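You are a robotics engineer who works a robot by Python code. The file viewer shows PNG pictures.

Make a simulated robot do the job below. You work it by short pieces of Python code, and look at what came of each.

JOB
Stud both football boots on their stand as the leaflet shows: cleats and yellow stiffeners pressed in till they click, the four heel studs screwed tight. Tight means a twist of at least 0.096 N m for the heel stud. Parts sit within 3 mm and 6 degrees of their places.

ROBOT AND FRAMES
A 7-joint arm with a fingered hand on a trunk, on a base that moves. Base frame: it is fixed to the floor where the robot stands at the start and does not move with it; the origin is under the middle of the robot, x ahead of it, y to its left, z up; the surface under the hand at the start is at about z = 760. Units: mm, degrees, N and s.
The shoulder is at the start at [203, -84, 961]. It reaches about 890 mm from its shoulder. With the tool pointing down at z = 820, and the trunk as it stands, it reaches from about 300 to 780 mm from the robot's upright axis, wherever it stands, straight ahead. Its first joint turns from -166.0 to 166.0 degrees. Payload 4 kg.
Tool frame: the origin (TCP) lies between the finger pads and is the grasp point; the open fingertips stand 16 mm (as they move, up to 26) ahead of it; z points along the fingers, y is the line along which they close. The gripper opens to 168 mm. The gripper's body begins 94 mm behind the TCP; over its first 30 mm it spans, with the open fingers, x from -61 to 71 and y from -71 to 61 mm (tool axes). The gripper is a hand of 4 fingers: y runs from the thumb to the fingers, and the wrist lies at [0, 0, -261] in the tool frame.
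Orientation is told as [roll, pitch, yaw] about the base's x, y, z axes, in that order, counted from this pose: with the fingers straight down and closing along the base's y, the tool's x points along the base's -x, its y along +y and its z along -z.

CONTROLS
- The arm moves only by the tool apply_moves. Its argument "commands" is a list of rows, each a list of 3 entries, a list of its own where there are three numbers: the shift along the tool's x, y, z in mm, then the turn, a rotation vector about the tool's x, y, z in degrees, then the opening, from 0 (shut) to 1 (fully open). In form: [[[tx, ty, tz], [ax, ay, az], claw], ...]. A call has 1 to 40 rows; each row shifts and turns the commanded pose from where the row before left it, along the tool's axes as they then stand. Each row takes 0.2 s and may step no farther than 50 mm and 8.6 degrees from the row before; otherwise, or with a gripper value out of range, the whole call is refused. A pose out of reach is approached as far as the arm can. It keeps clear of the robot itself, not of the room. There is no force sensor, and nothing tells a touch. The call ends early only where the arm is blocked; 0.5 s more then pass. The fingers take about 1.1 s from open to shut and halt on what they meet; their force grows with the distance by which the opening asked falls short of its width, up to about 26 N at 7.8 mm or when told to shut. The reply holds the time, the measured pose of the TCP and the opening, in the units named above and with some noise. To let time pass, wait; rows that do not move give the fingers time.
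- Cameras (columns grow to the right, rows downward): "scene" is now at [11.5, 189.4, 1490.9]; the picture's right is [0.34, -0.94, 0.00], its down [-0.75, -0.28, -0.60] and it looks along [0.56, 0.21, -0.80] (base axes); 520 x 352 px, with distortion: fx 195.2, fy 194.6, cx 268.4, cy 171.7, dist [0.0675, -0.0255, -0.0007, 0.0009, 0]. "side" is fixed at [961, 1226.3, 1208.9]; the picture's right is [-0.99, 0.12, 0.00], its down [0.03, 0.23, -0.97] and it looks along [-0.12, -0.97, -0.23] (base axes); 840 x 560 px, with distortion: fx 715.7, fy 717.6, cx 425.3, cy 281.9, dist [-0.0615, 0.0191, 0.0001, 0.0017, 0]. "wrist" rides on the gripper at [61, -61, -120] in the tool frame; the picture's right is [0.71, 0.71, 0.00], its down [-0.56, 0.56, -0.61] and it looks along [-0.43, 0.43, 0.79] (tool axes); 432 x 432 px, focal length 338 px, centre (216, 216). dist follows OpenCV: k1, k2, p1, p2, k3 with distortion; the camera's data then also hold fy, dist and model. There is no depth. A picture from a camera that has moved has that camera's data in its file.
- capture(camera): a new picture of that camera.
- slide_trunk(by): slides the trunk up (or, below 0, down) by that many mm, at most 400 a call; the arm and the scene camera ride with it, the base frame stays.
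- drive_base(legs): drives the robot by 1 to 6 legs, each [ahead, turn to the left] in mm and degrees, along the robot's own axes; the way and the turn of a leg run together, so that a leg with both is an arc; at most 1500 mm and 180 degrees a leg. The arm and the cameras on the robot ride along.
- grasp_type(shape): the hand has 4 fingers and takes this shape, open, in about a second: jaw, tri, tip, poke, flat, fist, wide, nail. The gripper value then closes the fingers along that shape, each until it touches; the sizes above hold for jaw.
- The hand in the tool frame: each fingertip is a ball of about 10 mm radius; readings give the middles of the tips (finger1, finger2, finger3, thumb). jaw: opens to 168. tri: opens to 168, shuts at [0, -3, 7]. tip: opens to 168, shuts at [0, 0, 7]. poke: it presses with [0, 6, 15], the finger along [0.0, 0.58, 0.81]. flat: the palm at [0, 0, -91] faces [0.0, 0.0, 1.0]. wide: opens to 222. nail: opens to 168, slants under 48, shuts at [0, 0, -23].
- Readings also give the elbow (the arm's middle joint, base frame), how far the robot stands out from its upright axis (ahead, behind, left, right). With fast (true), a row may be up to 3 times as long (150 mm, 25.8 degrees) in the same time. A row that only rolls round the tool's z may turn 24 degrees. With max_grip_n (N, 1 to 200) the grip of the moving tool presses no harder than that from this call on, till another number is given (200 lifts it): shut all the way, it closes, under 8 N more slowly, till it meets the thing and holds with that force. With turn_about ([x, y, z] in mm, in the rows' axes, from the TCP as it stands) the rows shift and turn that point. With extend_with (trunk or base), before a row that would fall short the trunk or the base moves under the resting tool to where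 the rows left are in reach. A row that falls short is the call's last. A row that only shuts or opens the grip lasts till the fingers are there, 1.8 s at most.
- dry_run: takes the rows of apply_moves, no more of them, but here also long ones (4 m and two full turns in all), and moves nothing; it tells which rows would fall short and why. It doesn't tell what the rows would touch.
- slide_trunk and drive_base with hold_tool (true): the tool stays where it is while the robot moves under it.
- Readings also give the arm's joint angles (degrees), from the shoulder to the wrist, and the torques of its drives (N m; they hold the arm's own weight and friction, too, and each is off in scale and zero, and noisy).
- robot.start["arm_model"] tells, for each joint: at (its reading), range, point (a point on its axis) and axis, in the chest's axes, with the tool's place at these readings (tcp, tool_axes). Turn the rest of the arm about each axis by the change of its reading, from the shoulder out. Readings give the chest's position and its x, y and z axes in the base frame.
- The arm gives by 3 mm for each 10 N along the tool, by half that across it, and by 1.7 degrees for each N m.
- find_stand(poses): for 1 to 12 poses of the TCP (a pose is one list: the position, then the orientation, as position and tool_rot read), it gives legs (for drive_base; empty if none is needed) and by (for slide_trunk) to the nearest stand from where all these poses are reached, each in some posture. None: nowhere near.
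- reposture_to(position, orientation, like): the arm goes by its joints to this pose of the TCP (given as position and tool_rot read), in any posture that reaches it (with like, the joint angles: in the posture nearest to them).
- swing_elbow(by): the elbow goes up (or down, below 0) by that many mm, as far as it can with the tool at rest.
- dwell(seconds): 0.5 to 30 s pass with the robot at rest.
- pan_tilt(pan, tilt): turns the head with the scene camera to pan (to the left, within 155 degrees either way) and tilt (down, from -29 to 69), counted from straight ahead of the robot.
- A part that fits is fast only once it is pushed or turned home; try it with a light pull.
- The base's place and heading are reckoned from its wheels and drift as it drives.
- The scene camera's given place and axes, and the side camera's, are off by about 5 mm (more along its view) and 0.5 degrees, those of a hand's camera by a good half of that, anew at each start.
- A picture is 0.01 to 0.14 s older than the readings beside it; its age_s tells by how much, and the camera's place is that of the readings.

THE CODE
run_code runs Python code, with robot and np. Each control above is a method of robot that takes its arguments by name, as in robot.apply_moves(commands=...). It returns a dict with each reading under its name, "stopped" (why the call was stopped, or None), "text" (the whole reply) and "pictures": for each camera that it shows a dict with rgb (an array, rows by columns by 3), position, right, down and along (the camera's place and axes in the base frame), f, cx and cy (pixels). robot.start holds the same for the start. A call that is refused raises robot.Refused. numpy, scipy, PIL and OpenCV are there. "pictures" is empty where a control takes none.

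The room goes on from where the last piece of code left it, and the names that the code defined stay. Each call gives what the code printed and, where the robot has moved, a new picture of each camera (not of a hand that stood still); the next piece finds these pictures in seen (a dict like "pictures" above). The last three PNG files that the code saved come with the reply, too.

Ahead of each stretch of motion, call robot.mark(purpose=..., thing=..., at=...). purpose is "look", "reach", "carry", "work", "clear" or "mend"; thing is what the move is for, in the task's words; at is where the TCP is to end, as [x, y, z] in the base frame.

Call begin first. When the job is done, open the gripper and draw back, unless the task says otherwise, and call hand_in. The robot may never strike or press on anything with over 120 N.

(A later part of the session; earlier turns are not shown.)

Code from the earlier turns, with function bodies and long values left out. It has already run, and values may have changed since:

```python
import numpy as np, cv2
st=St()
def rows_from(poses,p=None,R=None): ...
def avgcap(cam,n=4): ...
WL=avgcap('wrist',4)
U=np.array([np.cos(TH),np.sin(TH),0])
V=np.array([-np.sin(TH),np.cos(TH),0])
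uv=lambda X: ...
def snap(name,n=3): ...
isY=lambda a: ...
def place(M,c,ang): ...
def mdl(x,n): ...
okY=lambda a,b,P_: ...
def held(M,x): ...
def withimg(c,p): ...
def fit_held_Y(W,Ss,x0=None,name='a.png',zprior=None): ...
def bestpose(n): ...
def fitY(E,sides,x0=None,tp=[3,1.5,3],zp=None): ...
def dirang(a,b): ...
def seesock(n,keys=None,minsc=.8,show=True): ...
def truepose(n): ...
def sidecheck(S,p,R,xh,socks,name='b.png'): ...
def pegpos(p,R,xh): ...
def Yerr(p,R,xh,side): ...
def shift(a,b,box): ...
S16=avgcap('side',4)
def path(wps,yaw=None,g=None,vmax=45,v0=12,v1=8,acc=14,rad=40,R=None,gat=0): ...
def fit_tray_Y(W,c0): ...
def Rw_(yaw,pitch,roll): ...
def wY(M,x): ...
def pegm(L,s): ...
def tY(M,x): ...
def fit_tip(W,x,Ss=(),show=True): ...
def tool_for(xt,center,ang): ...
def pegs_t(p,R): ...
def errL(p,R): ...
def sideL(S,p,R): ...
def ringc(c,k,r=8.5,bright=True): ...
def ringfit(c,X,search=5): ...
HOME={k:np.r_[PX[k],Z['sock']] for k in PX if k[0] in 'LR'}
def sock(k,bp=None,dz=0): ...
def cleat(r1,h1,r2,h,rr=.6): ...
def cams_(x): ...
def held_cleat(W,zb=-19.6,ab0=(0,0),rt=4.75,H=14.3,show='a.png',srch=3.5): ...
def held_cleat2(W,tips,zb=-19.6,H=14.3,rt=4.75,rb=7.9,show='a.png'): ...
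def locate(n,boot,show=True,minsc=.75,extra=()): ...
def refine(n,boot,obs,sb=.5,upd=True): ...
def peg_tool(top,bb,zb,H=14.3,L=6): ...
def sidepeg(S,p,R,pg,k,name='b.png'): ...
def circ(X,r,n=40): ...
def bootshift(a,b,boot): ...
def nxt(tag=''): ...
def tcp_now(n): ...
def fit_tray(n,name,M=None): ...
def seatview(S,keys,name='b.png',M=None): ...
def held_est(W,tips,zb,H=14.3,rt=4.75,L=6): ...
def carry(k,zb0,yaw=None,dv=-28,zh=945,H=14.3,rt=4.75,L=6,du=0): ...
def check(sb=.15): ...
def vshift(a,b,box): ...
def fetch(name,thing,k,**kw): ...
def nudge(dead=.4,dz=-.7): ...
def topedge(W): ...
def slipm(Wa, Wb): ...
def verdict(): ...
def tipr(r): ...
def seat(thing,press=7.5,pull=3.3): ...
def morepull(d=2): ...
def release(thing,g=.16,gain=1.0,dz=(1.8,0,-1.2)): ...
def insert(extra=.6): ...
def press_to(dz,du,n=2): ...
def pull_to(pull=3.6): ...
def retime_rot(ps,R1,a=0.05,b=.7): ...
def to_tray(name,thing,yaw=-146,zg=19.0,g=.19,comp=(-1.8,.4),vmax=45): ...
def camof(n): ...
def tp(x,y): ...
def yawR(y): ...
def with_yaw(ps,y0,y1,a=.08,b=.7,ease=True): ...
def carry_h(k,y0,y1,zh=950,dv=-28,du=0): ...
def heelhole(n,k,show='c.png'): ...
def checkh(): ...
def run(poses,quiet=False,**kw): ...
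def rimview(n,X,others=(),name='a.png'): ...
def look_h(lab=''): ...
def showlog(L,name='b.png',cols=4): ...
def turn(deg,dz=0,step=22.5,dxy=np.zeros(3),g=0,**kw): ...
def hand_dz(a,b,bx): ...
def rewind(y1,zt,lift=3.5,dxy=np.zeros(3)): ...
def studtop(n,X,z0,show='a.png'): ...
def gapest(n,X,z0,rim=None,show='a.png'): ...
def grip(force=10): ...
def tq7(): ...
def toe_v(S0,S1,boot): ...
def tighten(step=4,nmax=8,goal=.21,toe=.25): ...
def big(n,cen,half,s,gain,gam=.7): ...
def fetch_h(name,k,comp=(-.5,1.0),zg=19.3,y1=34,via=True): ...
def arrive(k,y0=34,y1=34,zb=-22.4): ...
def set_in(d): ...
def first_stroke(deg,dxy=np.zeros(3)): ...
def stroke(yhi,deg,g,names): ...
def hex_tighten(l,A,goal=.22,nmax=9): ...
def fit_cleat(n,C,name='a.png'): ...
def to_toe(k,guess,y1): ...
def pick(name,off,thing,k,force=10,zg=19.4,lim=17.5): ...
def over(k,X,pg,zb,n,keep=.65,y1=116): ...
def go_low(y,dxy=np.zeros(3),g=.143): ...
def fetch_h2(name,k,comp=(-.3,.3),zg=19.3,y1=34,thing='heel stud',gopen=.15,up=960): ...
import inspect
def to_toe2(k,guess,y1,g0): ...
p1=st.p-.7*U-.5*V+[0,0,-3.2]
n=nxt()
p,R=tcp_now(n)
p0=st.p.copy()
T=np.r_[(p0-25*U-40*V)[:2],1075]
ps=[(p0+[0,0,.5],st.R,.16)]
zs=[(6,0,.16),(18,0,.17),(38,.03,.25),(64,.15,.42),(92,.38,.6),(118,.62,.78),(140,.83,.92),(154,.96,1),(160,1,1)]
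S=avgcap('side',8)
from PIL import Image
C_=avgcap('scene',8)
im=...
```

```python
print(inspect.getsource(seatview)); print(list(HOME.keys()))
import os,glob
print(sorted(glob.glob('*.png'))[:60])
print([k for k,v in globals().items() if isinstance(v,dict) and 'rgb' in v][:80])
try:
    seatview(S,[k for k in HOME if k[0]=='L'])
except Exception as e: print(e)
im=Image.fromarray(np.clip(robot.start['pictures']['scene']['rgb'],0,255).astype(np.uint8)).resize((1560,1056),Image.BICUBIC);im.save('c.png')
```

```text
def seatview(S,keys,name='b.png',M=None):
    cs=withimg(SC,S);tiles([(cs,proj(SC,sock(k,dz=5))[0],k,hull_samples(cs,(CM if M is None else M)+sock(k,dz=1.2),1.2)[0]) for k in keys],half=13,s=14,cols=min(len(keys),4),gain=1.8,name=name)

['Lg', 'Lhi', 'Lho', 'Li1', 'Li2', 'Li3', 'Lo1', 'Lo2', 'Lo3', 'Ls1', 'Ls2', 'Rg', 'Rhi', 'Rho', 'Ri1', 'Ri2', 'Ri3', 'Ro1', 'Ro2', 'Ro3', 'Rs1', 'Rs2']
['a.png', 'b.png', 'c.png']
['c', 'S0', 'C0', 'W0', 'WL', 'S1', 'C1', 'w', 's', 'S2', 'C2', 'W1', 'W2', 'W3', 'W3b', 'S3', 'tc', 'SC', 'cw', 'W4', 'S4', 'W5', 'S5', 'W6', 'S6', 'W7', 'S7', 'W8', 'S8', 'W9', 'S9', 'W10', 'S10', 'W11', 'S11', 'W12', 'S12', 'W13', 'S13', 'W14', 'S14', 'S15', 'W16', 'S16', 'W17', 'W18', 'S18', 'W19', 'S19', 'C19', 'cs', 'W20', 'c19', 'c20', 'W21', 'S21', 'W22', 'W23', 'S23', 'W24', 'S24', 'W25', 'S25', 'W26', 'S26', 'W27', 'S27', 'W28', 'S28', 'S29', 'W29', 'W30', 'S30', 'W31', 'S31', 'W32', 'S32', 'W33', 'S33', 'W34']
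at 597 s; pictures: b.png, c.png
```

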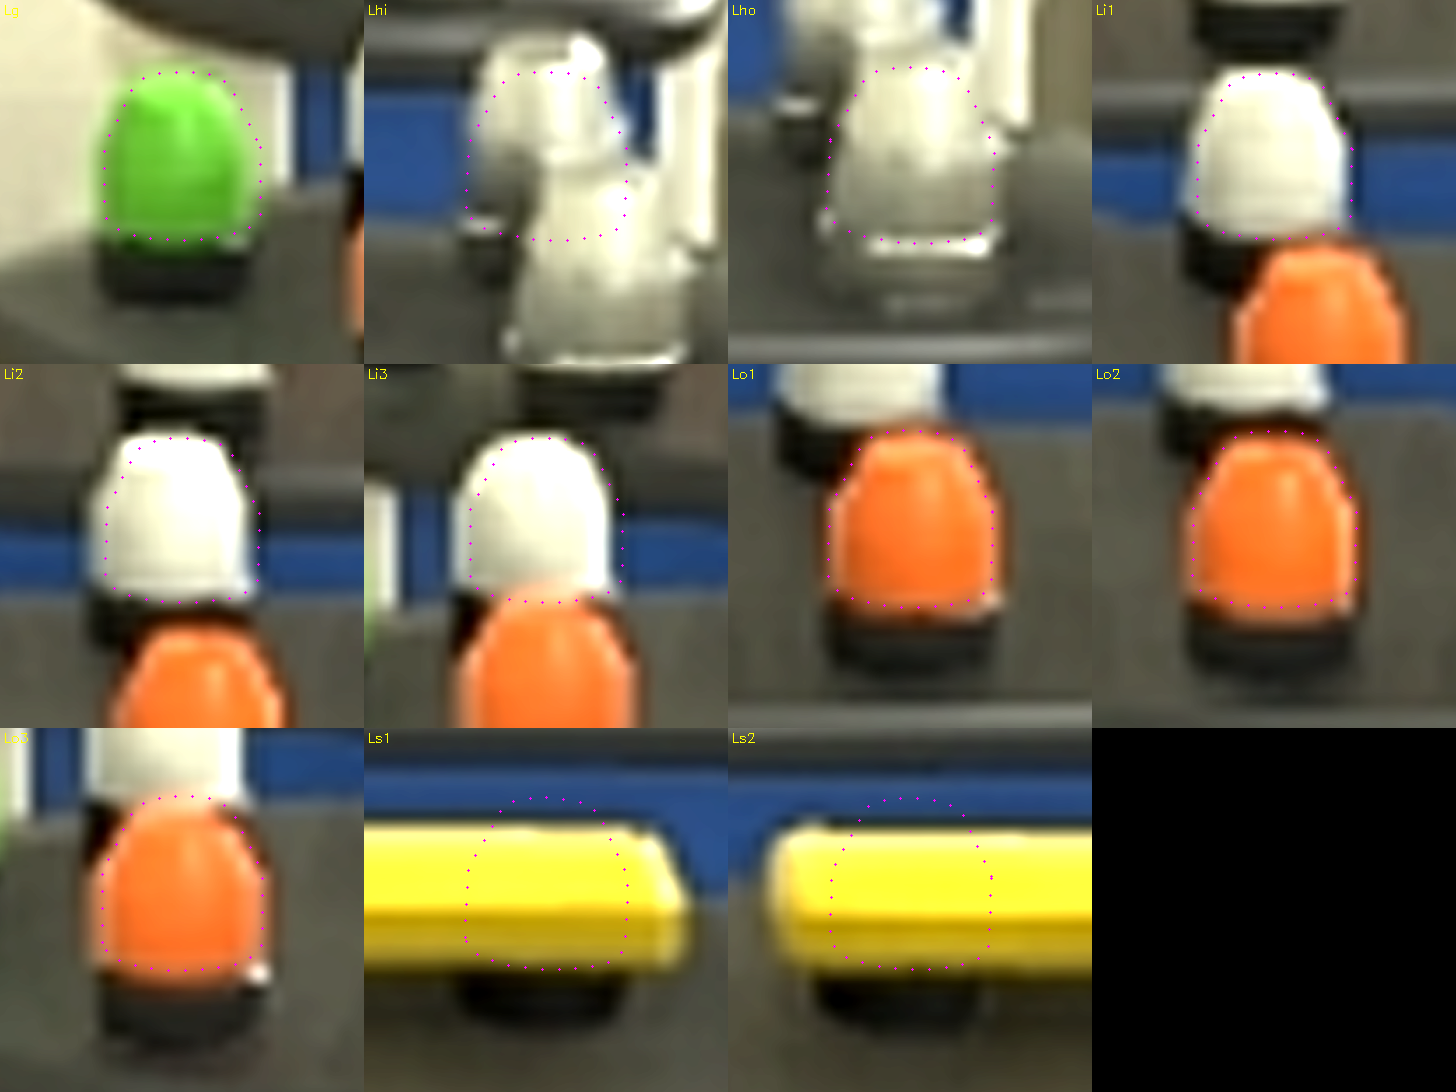

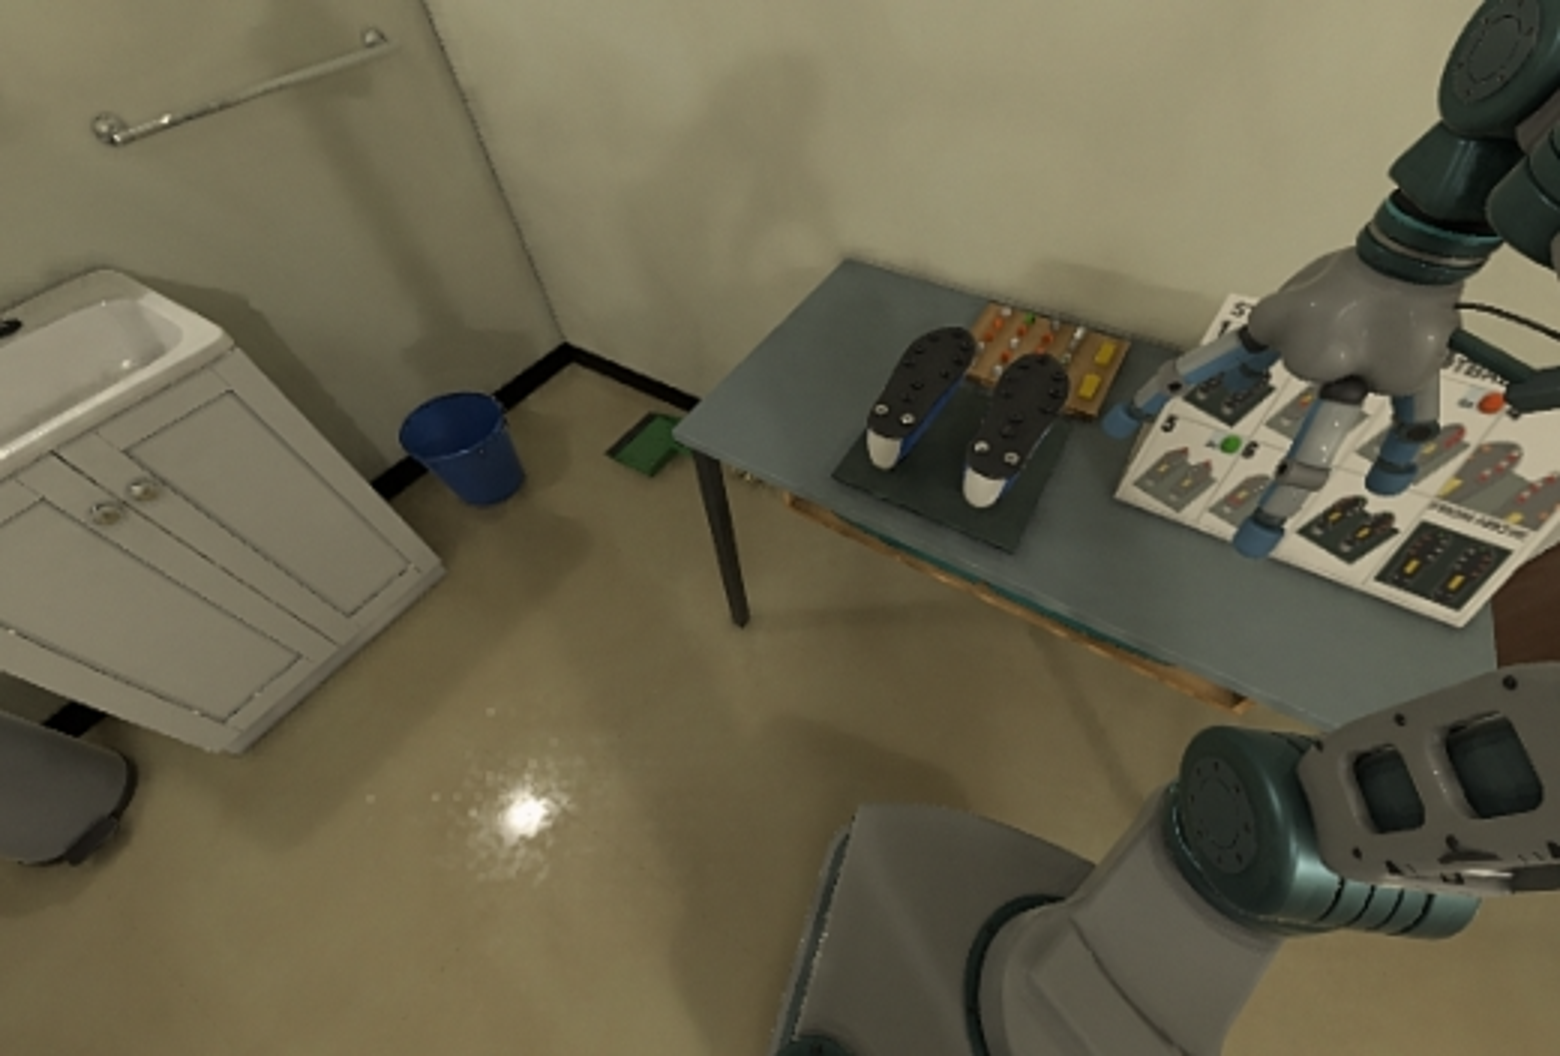

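```python
seatview(S,[k for k in HOME if k[0]=='R'])
Image.fromarray(np.clip(WL['rgb'],0,255).astype(np.uint8)).resize((1296,1296),Image.BICUBIC).save('a.png')
```

```text
at 597 s; pictures: b.png, a.png
```

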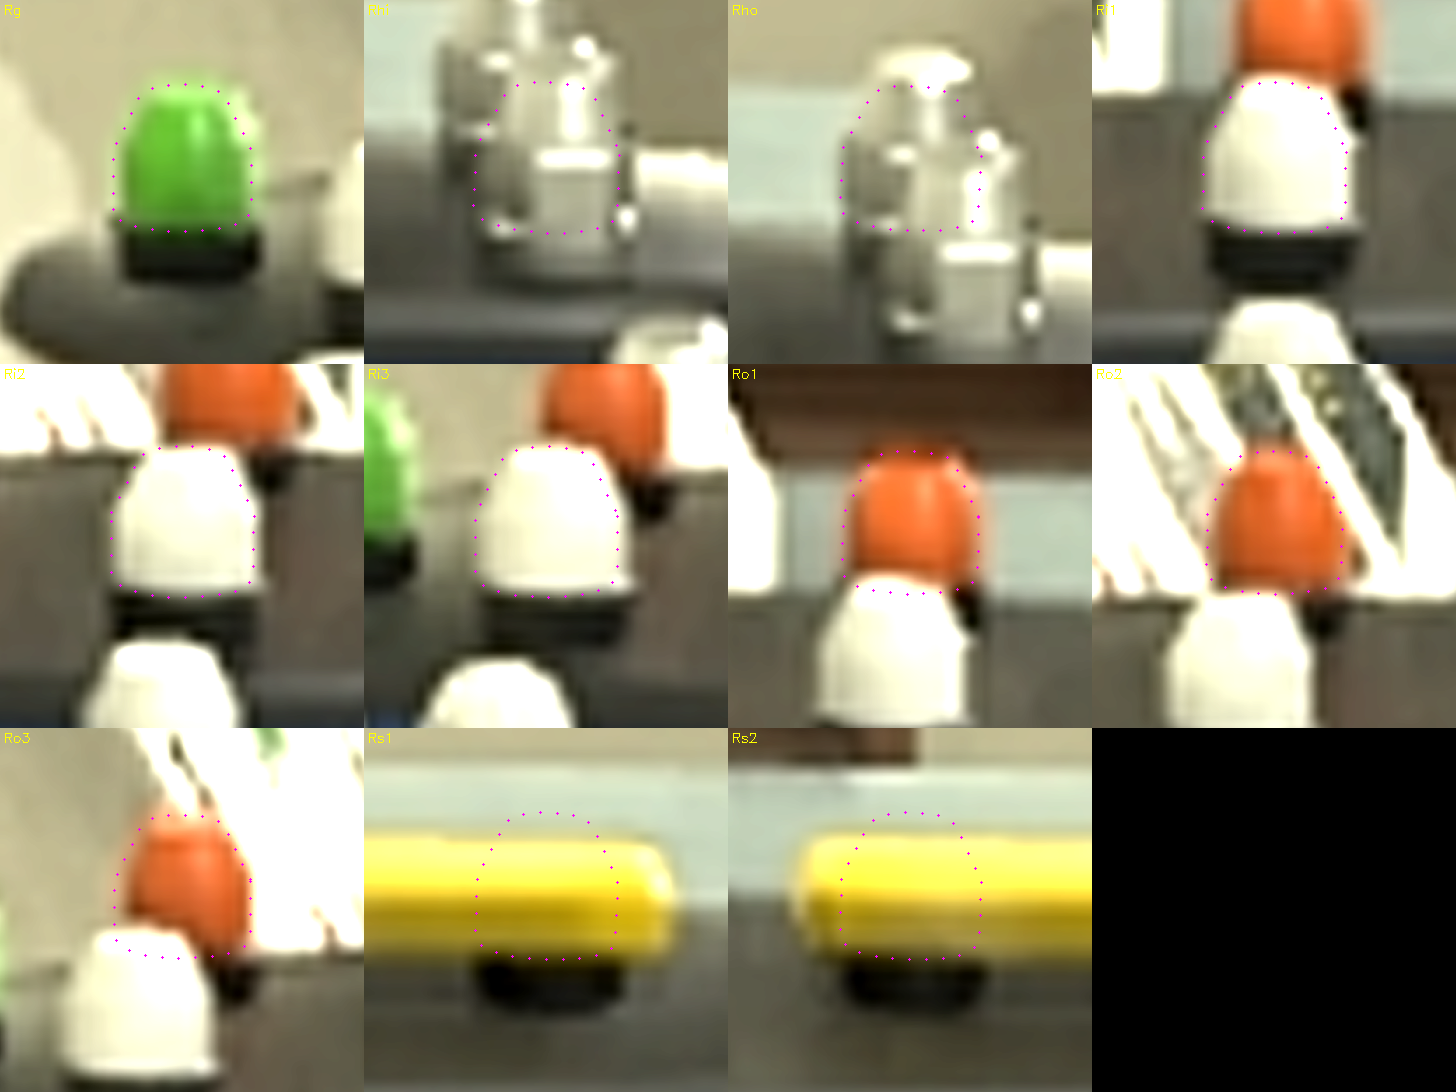

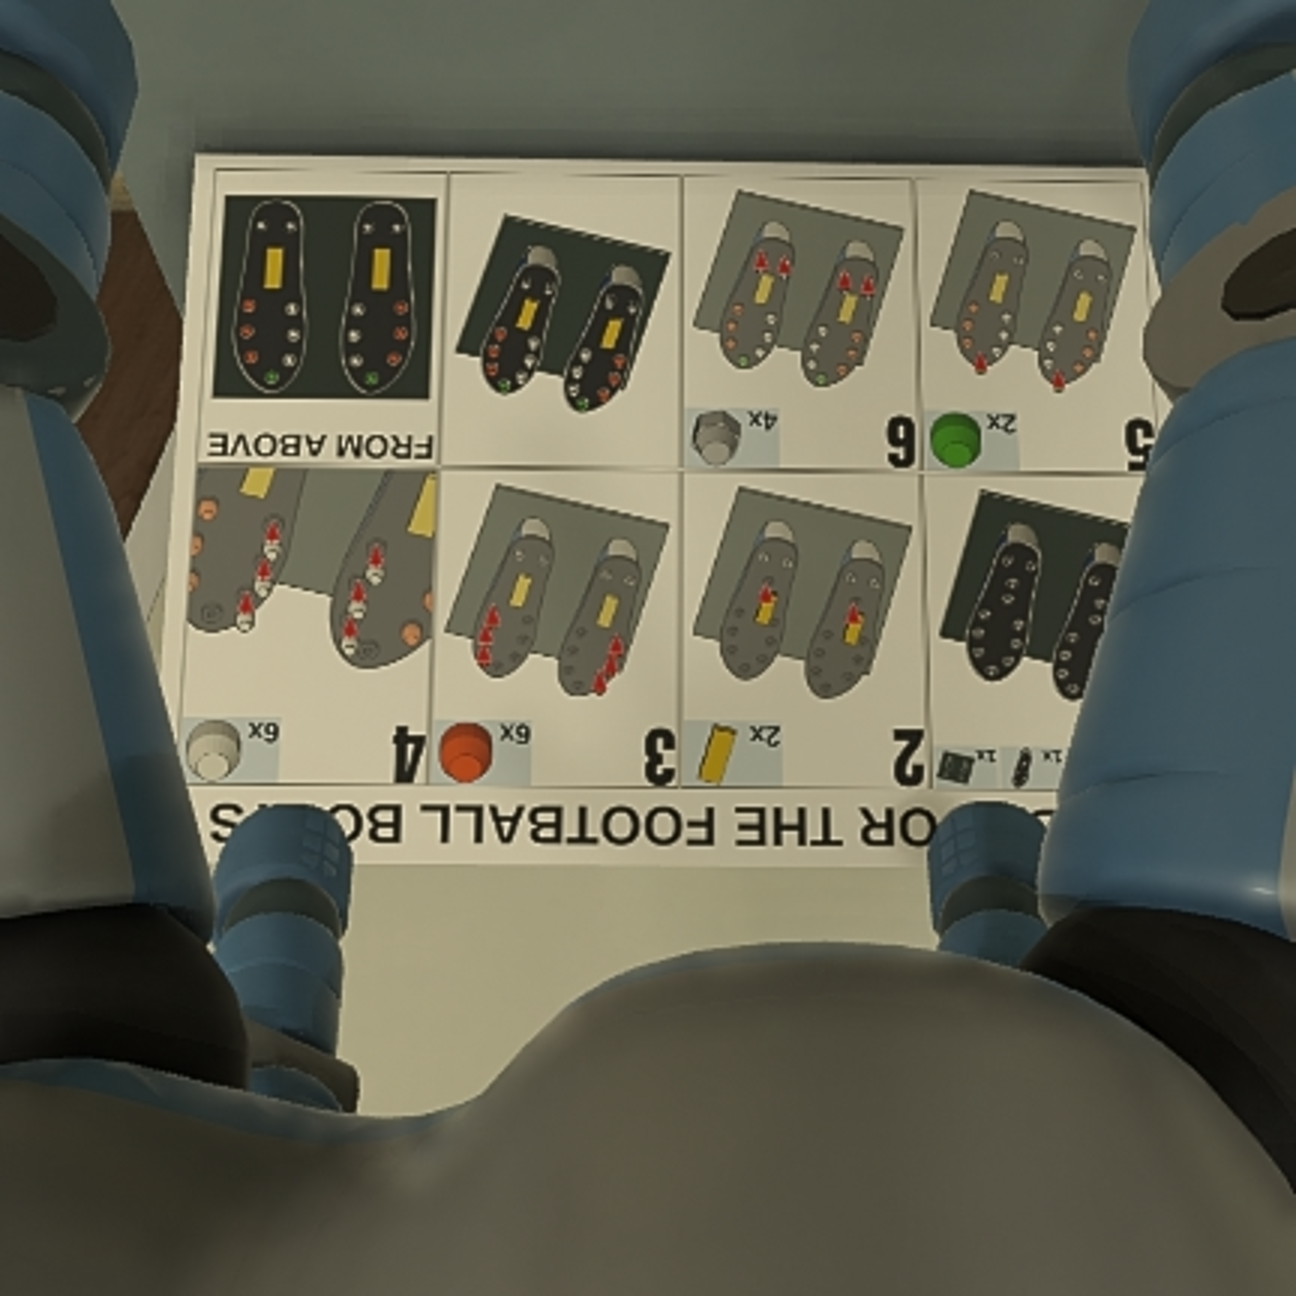

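Request:
hand_in()

```text
Handed in.
```

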